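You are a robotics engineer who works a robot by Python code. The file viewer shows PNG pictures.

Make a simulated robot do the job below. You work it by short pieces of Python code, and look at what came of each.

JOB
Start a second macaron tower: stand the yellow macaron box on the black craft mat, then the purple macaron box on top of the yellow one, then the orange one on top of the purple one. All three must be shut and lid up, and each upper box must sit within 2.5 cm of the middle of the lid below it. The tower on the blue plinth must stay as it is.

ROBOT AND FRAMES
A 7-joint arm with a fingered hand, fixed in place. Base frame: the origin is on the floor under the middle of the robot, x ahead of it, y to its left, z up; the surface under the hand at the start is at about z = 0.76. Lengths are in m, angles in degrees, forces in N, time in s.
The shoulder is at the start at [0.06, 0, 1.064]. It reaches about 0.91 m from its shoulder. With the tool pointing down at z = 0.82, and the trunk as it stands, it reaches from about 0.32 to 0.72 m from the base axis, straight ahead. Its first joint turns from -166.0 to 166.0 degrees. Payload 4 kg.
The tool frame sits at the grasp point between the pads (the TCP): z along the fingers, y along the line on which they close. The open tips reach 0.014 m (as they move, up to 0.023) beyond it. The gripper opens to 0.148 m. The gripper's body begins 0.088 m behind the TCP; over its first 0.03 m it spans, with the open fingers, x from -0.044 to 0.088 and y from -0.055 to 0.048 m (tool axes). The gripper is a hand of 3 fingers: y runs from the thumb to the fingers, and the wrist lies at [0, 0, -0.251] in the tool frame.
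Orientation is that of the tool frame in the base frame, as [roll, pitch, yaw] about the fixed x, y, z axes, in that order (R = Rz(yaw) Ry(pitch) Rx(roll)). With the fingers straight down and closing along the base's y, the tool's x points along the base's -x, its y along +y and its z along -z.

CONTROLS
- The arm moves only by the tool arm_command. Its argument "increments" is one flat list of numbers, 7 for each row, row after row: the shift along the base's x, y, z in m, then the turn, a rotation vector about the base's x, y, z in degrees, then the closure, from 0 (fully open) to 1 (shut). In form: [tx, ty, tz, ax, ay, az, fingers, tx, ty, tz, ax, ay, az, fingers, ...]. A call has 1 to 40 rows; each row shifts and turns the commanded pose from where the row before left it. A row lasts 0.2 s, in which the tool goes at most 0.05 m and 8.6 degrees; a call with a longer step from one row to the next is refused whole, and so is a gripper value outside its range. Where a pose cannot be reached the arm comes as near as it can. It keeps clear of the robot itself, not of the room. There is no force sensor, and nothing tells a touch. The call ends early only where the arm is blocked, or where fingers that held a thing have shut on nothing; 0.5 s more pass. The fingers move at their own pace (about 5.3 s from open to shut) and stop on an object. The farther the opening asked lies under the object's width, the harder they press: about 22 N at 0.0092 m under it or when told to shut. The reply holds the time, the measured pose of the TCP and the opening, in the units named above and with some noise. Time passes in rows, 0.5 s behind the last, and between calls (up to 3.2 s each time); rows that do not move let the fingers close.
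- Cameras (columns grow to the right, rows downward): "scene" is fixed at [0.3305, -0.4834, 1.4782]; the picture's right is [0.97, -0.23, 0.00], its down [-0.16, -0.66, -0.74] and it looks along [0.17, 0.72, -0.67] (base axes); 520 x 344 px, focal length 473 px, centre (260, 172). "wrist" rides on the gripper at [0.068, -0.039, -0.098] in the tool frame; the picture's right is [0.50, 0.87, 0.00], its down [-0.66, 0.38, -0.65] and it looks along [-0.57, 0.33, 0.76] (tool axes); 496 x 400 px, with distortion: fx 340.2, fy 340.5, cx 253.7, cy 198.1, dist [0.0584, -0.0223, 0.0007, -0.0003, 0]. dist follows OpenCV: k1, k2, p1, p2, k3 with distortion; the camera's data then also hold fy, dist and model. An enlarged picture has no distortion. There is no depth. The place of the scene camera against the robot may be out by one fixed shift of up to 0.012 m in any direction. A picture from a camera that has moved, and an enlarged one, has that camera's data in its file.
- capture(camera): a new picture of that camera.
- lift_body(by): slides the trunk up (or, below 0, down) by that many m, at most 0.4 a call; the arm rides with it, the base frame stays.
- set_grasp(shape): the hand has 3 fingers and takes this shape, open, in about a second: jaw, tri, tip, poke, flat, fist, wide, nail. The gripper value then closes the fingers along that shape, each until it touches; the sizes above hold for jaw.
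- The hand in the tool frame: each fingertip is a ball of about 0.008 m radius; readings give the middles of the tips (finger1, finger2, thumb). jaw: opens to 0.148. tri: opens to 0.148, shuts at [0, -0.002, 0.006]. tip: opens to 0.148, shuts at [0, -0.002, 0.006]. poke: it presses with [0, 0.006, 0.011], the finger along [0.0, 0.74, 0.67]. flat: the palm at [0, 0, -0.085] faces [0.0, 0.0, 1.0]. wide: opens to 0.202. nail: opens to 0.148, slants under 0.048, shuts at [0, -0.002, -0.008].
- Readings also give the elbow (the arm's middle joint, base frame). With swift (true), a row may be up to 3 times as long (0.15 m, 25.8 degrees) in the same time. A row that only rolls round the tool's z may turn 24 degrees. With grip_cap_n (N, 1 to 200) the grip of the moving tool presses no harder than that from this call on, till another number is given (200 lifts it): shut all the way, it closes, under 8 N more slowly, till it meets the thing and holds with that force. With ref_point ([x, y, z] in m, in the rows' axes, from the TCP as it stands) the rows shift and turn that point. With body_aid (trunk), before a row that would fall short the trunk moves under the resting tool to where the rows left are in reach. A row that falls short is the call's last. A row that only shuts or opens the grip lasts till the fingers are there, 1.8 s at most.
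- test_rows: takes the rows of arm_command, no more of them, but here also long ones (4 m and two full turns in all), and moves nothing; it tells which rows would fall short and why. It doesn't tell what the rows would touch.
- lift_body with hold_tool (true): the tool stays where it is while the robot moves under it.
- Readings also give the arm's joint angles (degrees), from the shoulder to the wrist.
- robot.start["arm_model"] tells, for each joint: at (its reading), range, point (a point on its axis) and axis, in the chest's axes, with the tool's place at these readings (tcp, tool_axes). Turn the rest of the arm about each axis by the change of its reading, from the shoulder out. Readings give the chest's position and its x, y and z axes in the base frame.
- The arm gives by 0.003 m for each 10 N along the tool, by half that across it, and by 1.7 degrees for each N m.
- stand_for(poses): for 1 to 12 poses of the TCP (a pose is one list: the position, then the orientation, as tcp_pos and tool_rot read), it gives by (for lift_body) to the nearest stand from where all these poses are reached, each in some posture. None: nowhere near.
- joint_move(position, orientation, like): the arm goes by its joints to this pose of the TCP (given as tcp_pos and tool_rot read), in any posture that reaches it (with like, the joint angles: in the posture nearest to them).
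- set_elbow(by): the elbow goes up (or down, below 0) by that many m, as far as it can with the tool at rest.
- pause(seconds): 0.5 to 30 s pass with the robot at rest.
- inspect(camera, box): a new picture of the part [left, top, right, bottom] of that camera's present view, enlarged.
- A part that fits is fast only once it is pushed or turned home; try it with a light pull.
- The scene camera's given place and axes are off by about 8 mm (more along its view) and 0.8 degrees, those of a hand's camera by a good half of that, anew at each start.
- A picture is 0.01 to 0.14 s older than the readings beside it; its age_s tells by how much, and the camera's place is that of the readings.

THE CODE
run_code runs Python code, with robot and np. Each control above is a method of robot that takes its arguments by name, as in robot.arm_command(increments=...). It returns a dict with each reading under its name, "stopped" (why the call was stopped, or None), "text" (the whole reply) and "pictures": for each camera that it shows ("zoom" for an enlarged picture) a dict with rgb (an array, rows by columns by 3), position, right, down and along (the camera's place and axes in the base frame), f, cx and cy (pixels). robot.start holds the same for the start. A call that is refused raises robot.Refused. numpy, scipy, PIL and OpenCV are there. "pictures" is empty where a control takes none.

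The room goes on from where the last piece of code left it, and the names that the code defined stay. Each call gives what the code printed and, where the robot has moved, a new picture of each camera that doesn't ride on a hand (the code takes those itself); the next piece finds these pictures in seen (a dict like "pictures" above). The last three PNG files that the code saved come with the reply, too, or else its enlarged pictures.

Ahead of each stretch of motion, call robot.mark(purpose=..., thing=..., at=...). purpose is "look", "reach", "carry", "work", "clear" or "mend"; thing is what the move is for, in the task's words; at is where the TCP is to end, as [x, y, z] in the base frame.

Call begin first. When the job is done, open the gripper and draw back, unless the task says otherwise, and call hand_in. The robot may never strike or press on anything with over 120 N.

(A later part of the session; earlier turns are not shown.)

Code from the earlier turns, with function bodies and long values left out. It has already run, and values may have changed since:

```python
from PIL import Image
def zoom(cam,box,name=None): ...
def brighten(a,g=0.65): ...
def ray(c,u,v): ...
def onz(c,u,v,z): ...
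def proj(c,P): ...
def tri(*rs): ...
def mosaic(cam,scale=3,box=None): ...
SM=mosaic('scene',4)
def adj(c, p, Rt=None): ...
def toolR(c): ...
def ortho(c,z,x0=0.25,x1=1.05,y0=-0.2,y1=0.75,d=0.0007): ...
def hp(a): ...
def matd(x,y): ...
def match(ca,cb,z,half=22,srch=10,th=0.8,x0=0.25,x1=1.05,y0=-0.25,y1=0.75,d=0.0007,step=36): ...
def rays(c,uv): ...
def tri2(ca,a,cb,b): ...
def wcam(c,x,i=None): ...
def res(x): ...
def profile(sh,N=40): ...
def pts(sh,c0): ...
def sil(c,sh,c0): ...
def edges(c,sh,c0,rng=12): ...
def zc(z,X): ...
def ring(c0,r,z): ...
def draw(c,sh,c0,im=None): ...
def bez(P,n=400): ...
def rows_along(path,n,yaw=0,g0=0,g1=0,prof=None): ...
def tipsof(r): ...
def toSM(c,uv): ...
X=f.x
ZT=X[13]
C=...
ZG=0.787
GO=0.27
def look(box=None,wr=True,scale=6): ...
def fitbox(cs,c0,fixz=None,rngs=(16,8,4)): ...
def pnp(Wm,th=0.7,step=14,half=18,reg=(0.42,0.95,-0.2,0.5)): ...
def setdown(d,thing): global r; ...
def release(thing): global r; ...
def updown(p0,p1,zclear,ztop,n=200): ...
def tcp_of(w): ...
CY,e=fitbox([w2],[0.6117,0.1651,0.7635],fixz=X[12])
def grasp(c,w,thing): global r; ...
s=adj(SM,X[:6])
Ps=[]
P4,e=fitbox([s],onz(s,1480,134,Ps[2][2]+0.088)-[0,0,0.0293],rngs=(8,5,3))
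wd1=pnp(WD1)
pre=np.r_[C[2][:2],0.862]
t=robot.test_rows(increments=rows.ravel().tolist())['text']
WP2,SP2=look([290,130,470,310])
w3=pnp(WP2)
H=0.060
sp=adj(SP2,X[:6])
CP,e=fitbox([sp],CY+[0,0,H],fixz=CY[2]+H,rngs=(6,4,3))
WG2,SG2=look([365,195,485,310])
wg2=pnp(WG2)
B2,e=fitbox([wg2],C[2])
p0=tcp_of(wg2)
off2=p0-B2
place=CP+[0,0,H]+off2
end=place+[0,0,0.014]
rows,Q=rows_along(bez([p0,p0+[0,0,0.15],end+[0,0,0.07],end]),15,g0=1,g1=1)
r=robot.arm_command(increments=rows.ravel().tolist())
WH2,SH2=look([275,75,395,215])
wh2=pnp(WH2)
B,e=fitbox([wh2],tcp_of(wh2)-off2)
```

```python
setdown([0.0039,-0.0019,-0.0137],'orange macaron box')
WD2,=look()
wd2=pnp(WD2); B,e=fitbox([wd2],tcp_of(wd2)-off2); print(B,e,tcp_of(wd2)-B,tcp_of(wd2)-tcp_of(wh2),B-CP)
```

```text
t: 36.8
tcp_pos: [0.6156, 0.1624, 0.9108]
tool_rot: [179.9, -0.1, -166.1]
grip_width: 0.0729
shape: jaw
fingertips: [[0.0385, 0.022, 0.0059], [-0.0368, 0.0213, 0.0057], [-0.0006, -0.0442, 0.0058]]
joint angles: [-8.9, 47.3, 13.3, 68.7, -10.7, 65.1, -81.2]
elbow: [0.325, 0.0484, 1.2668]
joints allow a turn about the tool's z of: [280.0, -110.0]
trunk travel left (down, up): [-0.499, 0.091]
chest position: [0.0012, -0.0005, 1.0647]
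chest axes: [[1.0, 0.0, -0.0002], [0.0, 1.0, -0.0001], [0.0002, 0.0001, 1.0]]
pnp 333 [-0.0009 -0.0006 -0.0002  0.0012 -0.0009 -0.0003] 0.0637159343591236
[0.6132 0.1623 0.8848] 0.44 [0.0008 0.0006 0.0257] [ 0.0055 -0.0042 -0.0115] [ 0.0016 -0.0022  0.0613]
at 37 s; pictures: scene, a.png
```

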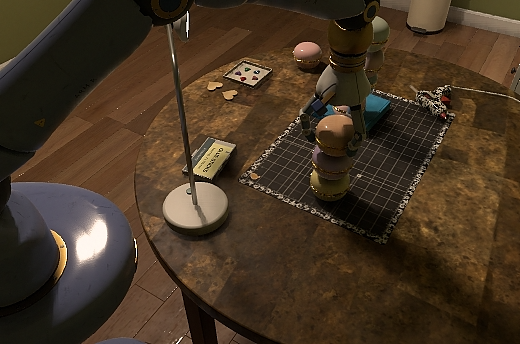

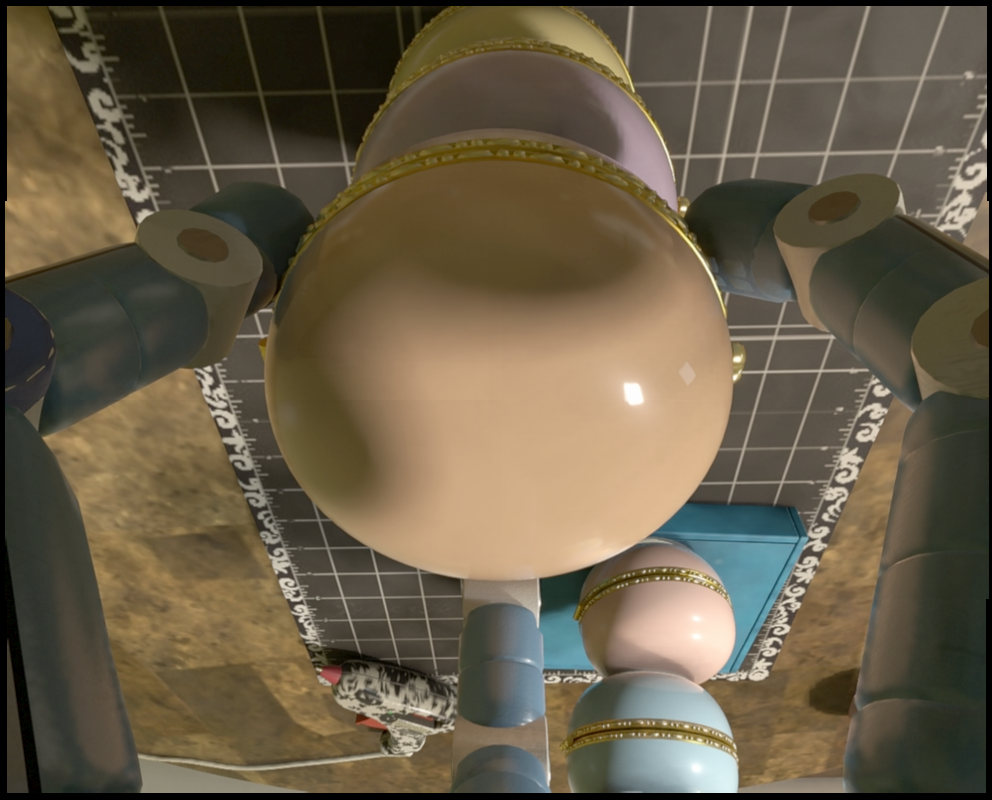

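```python
robot.mark(purpose='carry',thing='orange macaron box',at=(tcp_of(wd2)-[0,0,0.002]).tolist())
r=robot.arm_command(increments=[0,0,-0.0022,0,0,0,1]); print(r['text'])
WD3,=look()
wd3=pnp(WD3); B,e=fitbox([wd3],tcp_of(wd3)-off2); print(B,e,tcp_of(wd3)-B,tcp_of(wd3)-tcp_of(wd2),B-CP)
p0=tcp_of(wd3); fin=np.array([0.575,0.06,1.03])
path=np.vstack([np.linspace(p0,np.r_[p0[:2],0.965],50)[:-1],bez([np.r_[p0[:2],0.965],np.r_[p0[:2],1.02],fin])])
rows,Q=rows_along(path,10,g0=GO,g1=GO); rows[6:,6]=np.linspace(GO,0,5)[1:]; print(np.c_[Q[1:],rows[:,6]])
print(robot.test_rows(increments=rows.ravel().tolist())['text'])
```

```text
t: 37.3
tcp_pos: [0.6148, 0.163, 0.9106]
tool_rot: [179.9, 0.0, -166.1]
grip_width: 0.0729
shape: jaw
fingertips: [[0.0385, 0.022, 0.0059], [-0.0368, 0.0213, 0.0057], [-0.0006, -0.0442, 0.0058]]
joint angles: [-8.9, 47.4, 13.3, 68.7, -10.7, 65.0, -81.2]
elbow: [0.3274, 0.0504, 1.2653]
joints allow a turn about the tool's z of: [280.0, -110.0]
trunk travel left (down, up): [-0.499, 0.091]
chest position: [0.001, -0.0005, 1.0648]
chest axes: [[1.0, 0.0, 0.0], [0.0, 1.0, -0.0001], [0.0, 0.0001, 1.0]]
pnp 327 [-0.0011  0.0008 -0.0005  0.0016 -0.0001  0.0002] 0.06433213232227786
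[0.6132 0.1626 0.8841] 0.4 [0.0008 0.0005 0.0255] [-0.      0.0003 -0.0009] [ 0.0016 -0.0018  0.0606]
[[0.614  0.1632 0.9151 0.27  ]
 [0.614  0.1632 0.93   0.27  ]
 [0.614  0.1632 0.9519 0.27  ]
 [0.6134 0.1615 0.9784 0.27  ]
 [0.6077 0.1465 1.002  0.27  ]
 [0.5988 0.123  1.0161 0.27  ]
 [0.5898 0.0991 1.0237 0.2025]
 [0.5822 0.0789 1.0277 0.135 ]
 [0.5769 0.0651 1.0295 0.0675]
 [0.575  0.06   1.03   0.    ]]
every row is in reach
fingertips at the last pose, as now bent (base frame): [[0.533, 0.072, 1.023], [0.607, 0.089, 1.023], [0.587, 0.016, 1.023]]
at 37 s; pictures: scene, a.png
```

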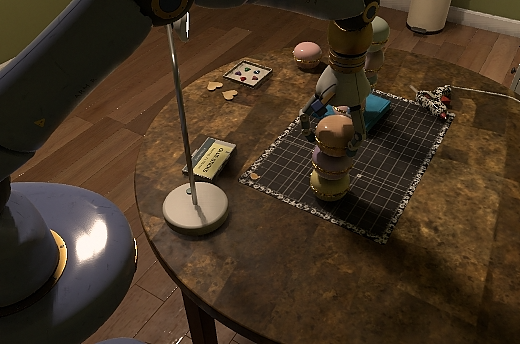

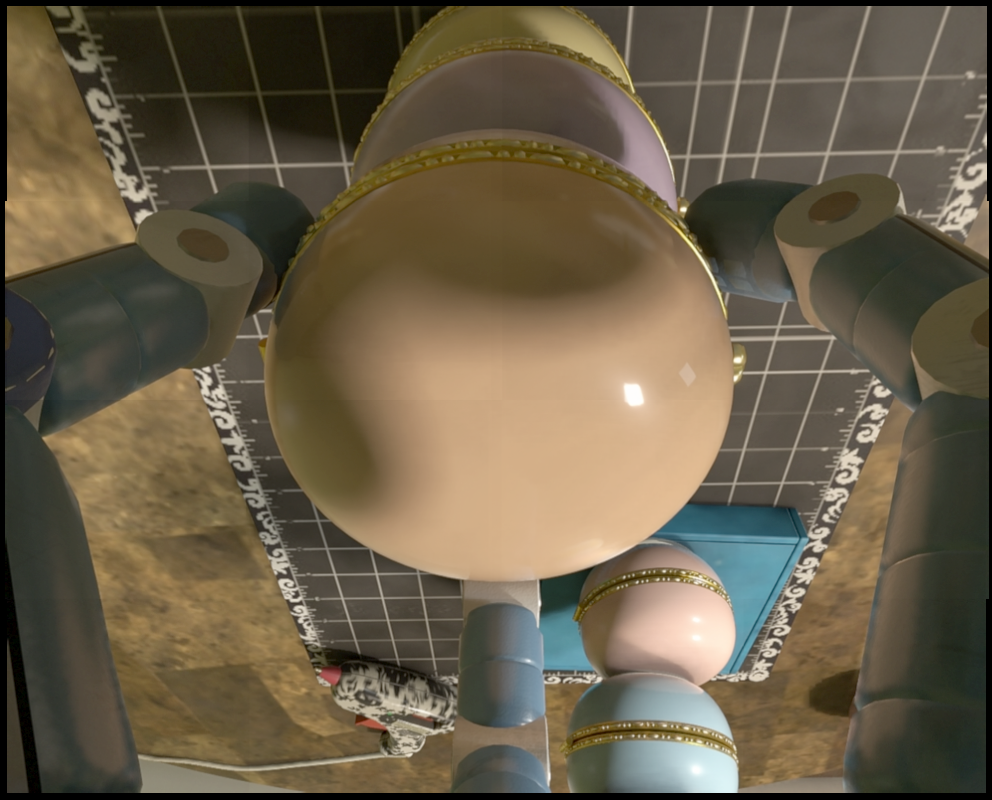

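```python
fin=np.array([0.55,0.05,1.04])
path=np.vstack([np.linspace(p0,np.r_[p0[:2],0.965],50)[:-1],bez([np.r_[p0[:2],0.965],np.r_[p0[:2],1.025],fin])])
rows,Q=rows_along(path,11,g0=GO,g1=GO); rows[3:,6]=np.linspace(GO,0,9)[1:]
t=robot.test_rows(increments=rows.ravel().tolist())['text']; assert 'every row is in reach' in t
release('orange macaron box')
robot.mark(purpose='clear',thing='orange macaron box',at=fin.tolist())
r=robot.arm_command(increments=rows.ravel().tolist()); print(r['text'])
WF,SF=look([130,0,480,260],scale=4)
wf=pnp(WF); sf=adj(SF,X[:6])
for n,c in [('yellow',CY),('purple',CP),('orange',B)]:
    print(n,fitbox([wf,sf],c,rngs=(5,3)))
for P in Ps+[P4]: print('old tower',fitbox([sf],P,fixz=P[2],rngs=(5,3))[0]-fitbox([s],P,fixz=P[2],rngs=(5,3))[0])
ref=SM['rgb'][:1040,520:1920]
Image.fromarray(brighten((ref//2+SF['rgb']//2))).save('c.png')
```

```text
0.1053 [[0.0531, 0.0317, 0.0057], [-0.0534, 0.0309, 0.0056], [0.0002, -0.062, 0.0066]] None
t: 41.5
tcp_pos: [0.5499, 0.0487, 1.0387]
tool_rot: [179.8, 0.0, -166.1]
grip_width: 0.1474
shape: jaw
fingertips: [[0.0711, 0.0418, 0.007], [-0.0713, 0.0411, 0.0064], [-0.0009, -0.0825, 0.0055]]
joint angles: [4.7, 25.1, 14.4, 83.2, -6.2, 72.4, -93.5]
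elbow: [0.2384, -0.0031, 1.3514]
joints allow a turn about the tool's z of: [310.0, -110.0]
trunk travel left (down, up): [-0.499, 0.091]
chest position: [0.001, -0.0006, 1.0647]
chest axes: [[1.0, 0.0, 0.0], [0.0, 1.0, 0.0], [0.0, 0.0, 1.0]]
pnp 1185 [ 0.0006  0.0014 -0.0019  0.0001 -0.0018 -0.0001] 0.05148351011843033
yellow (array([0.6118, 0.1644, 0.7637]), 0.49)
purple (array([0.6116, 0.1642, 0.8236]), 0.72)
orange (array([0.6134, 0.1625, 0.8841]), 0.59)
old tower [0.0005 0.0011 0.    ]
old tower [-0.0003 -0.0003  0.    ]
old tower [0.0004 0.0009 0.    ]
old tower [-0.0007 -0.0009  0.    ]
at 42 s; pictures: scene, a.png, b.png, c.png
```

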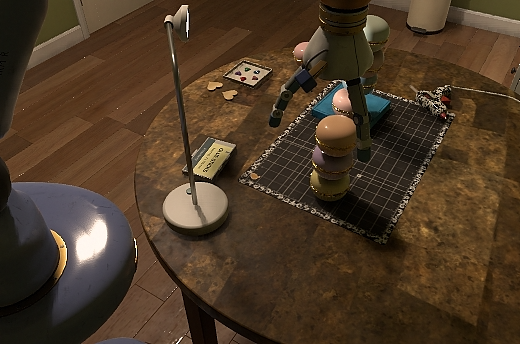

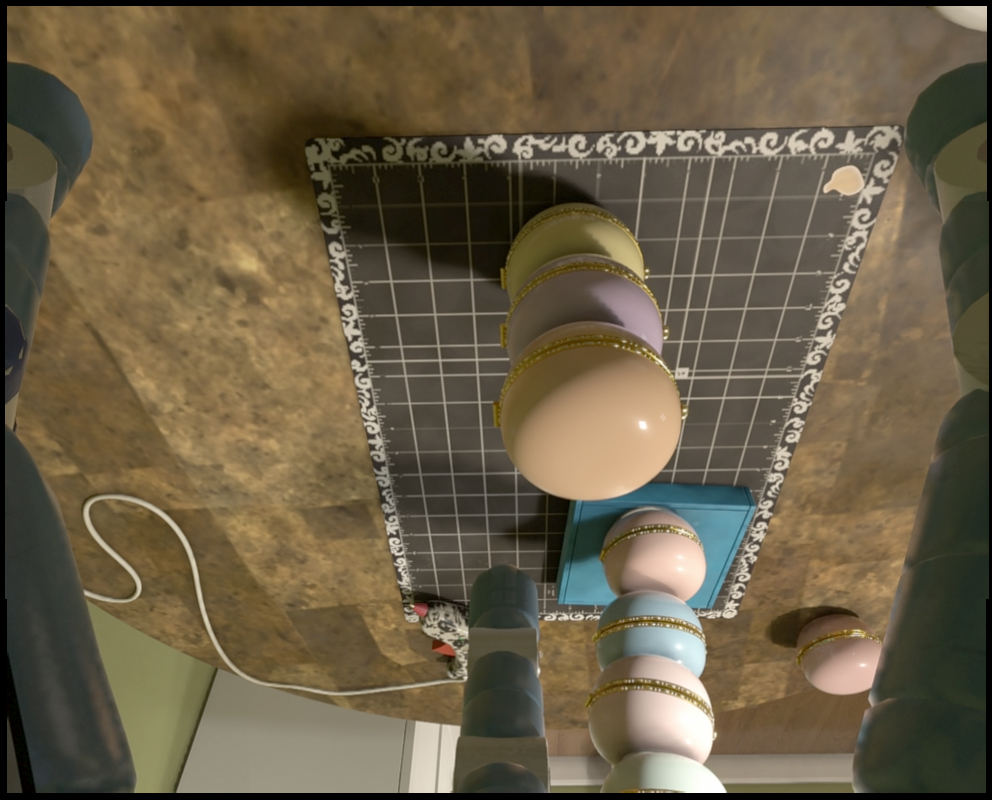

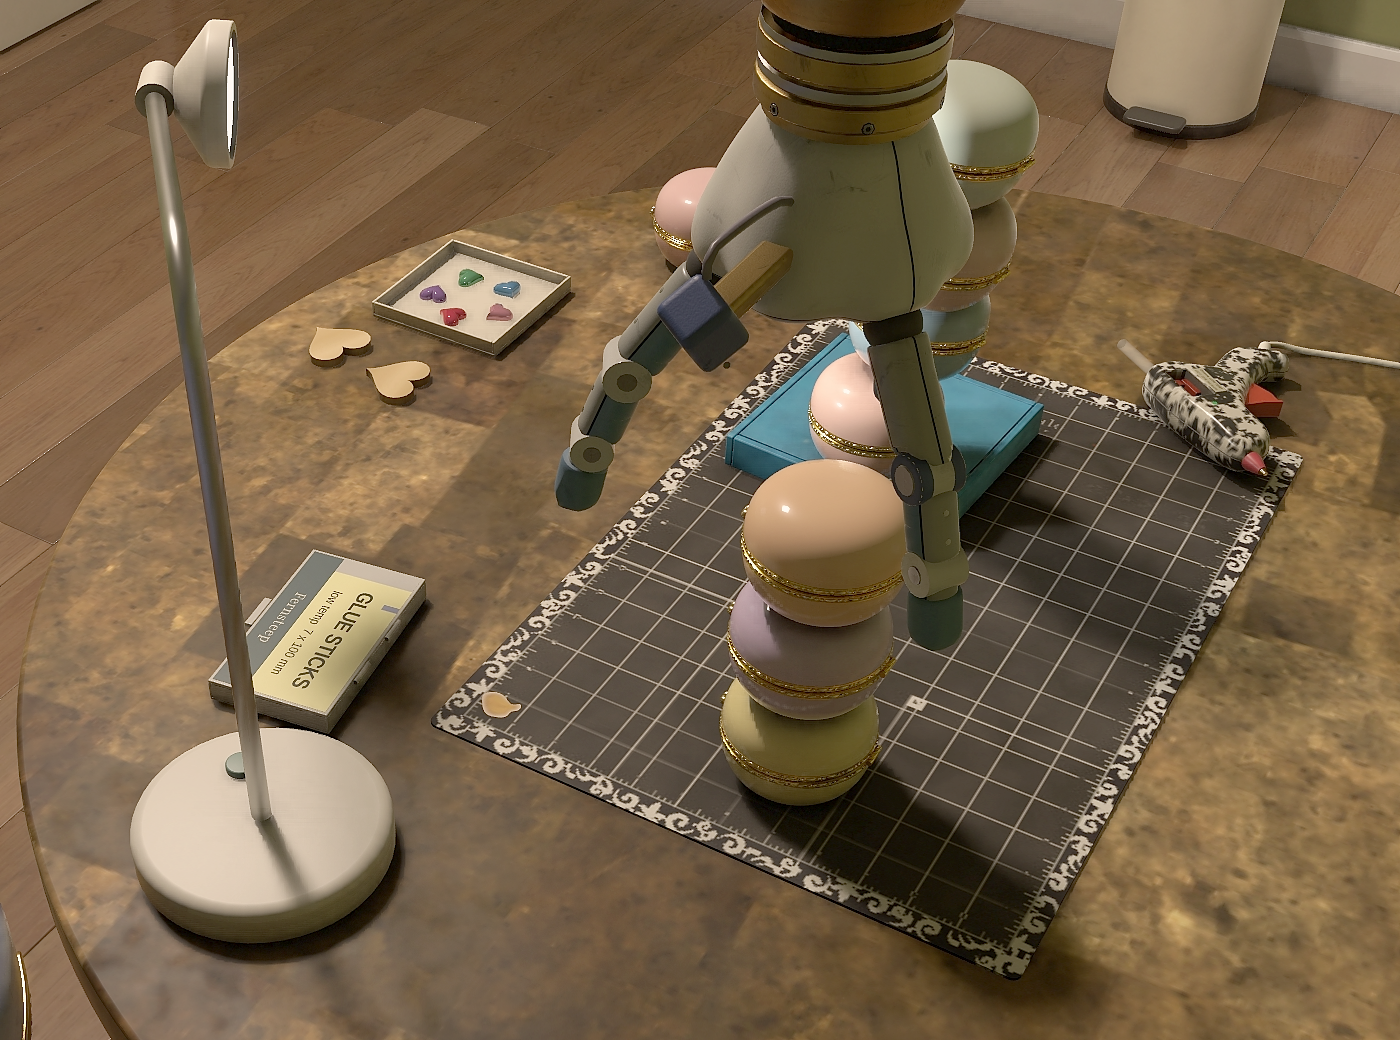

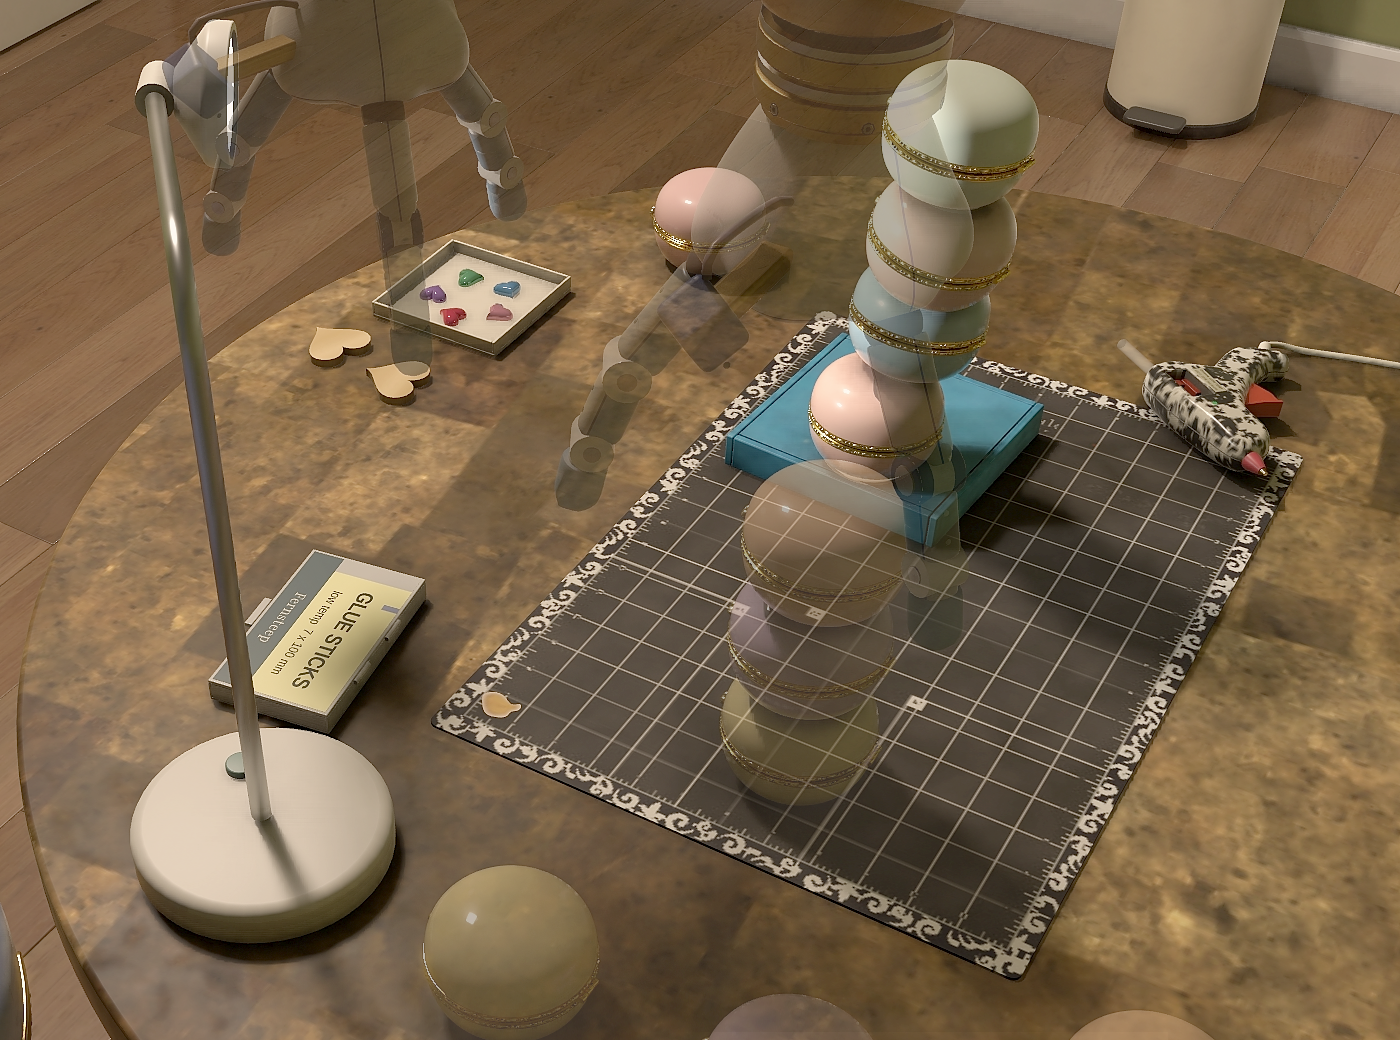

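Request:
hand_in()

```text
Handed in.
```

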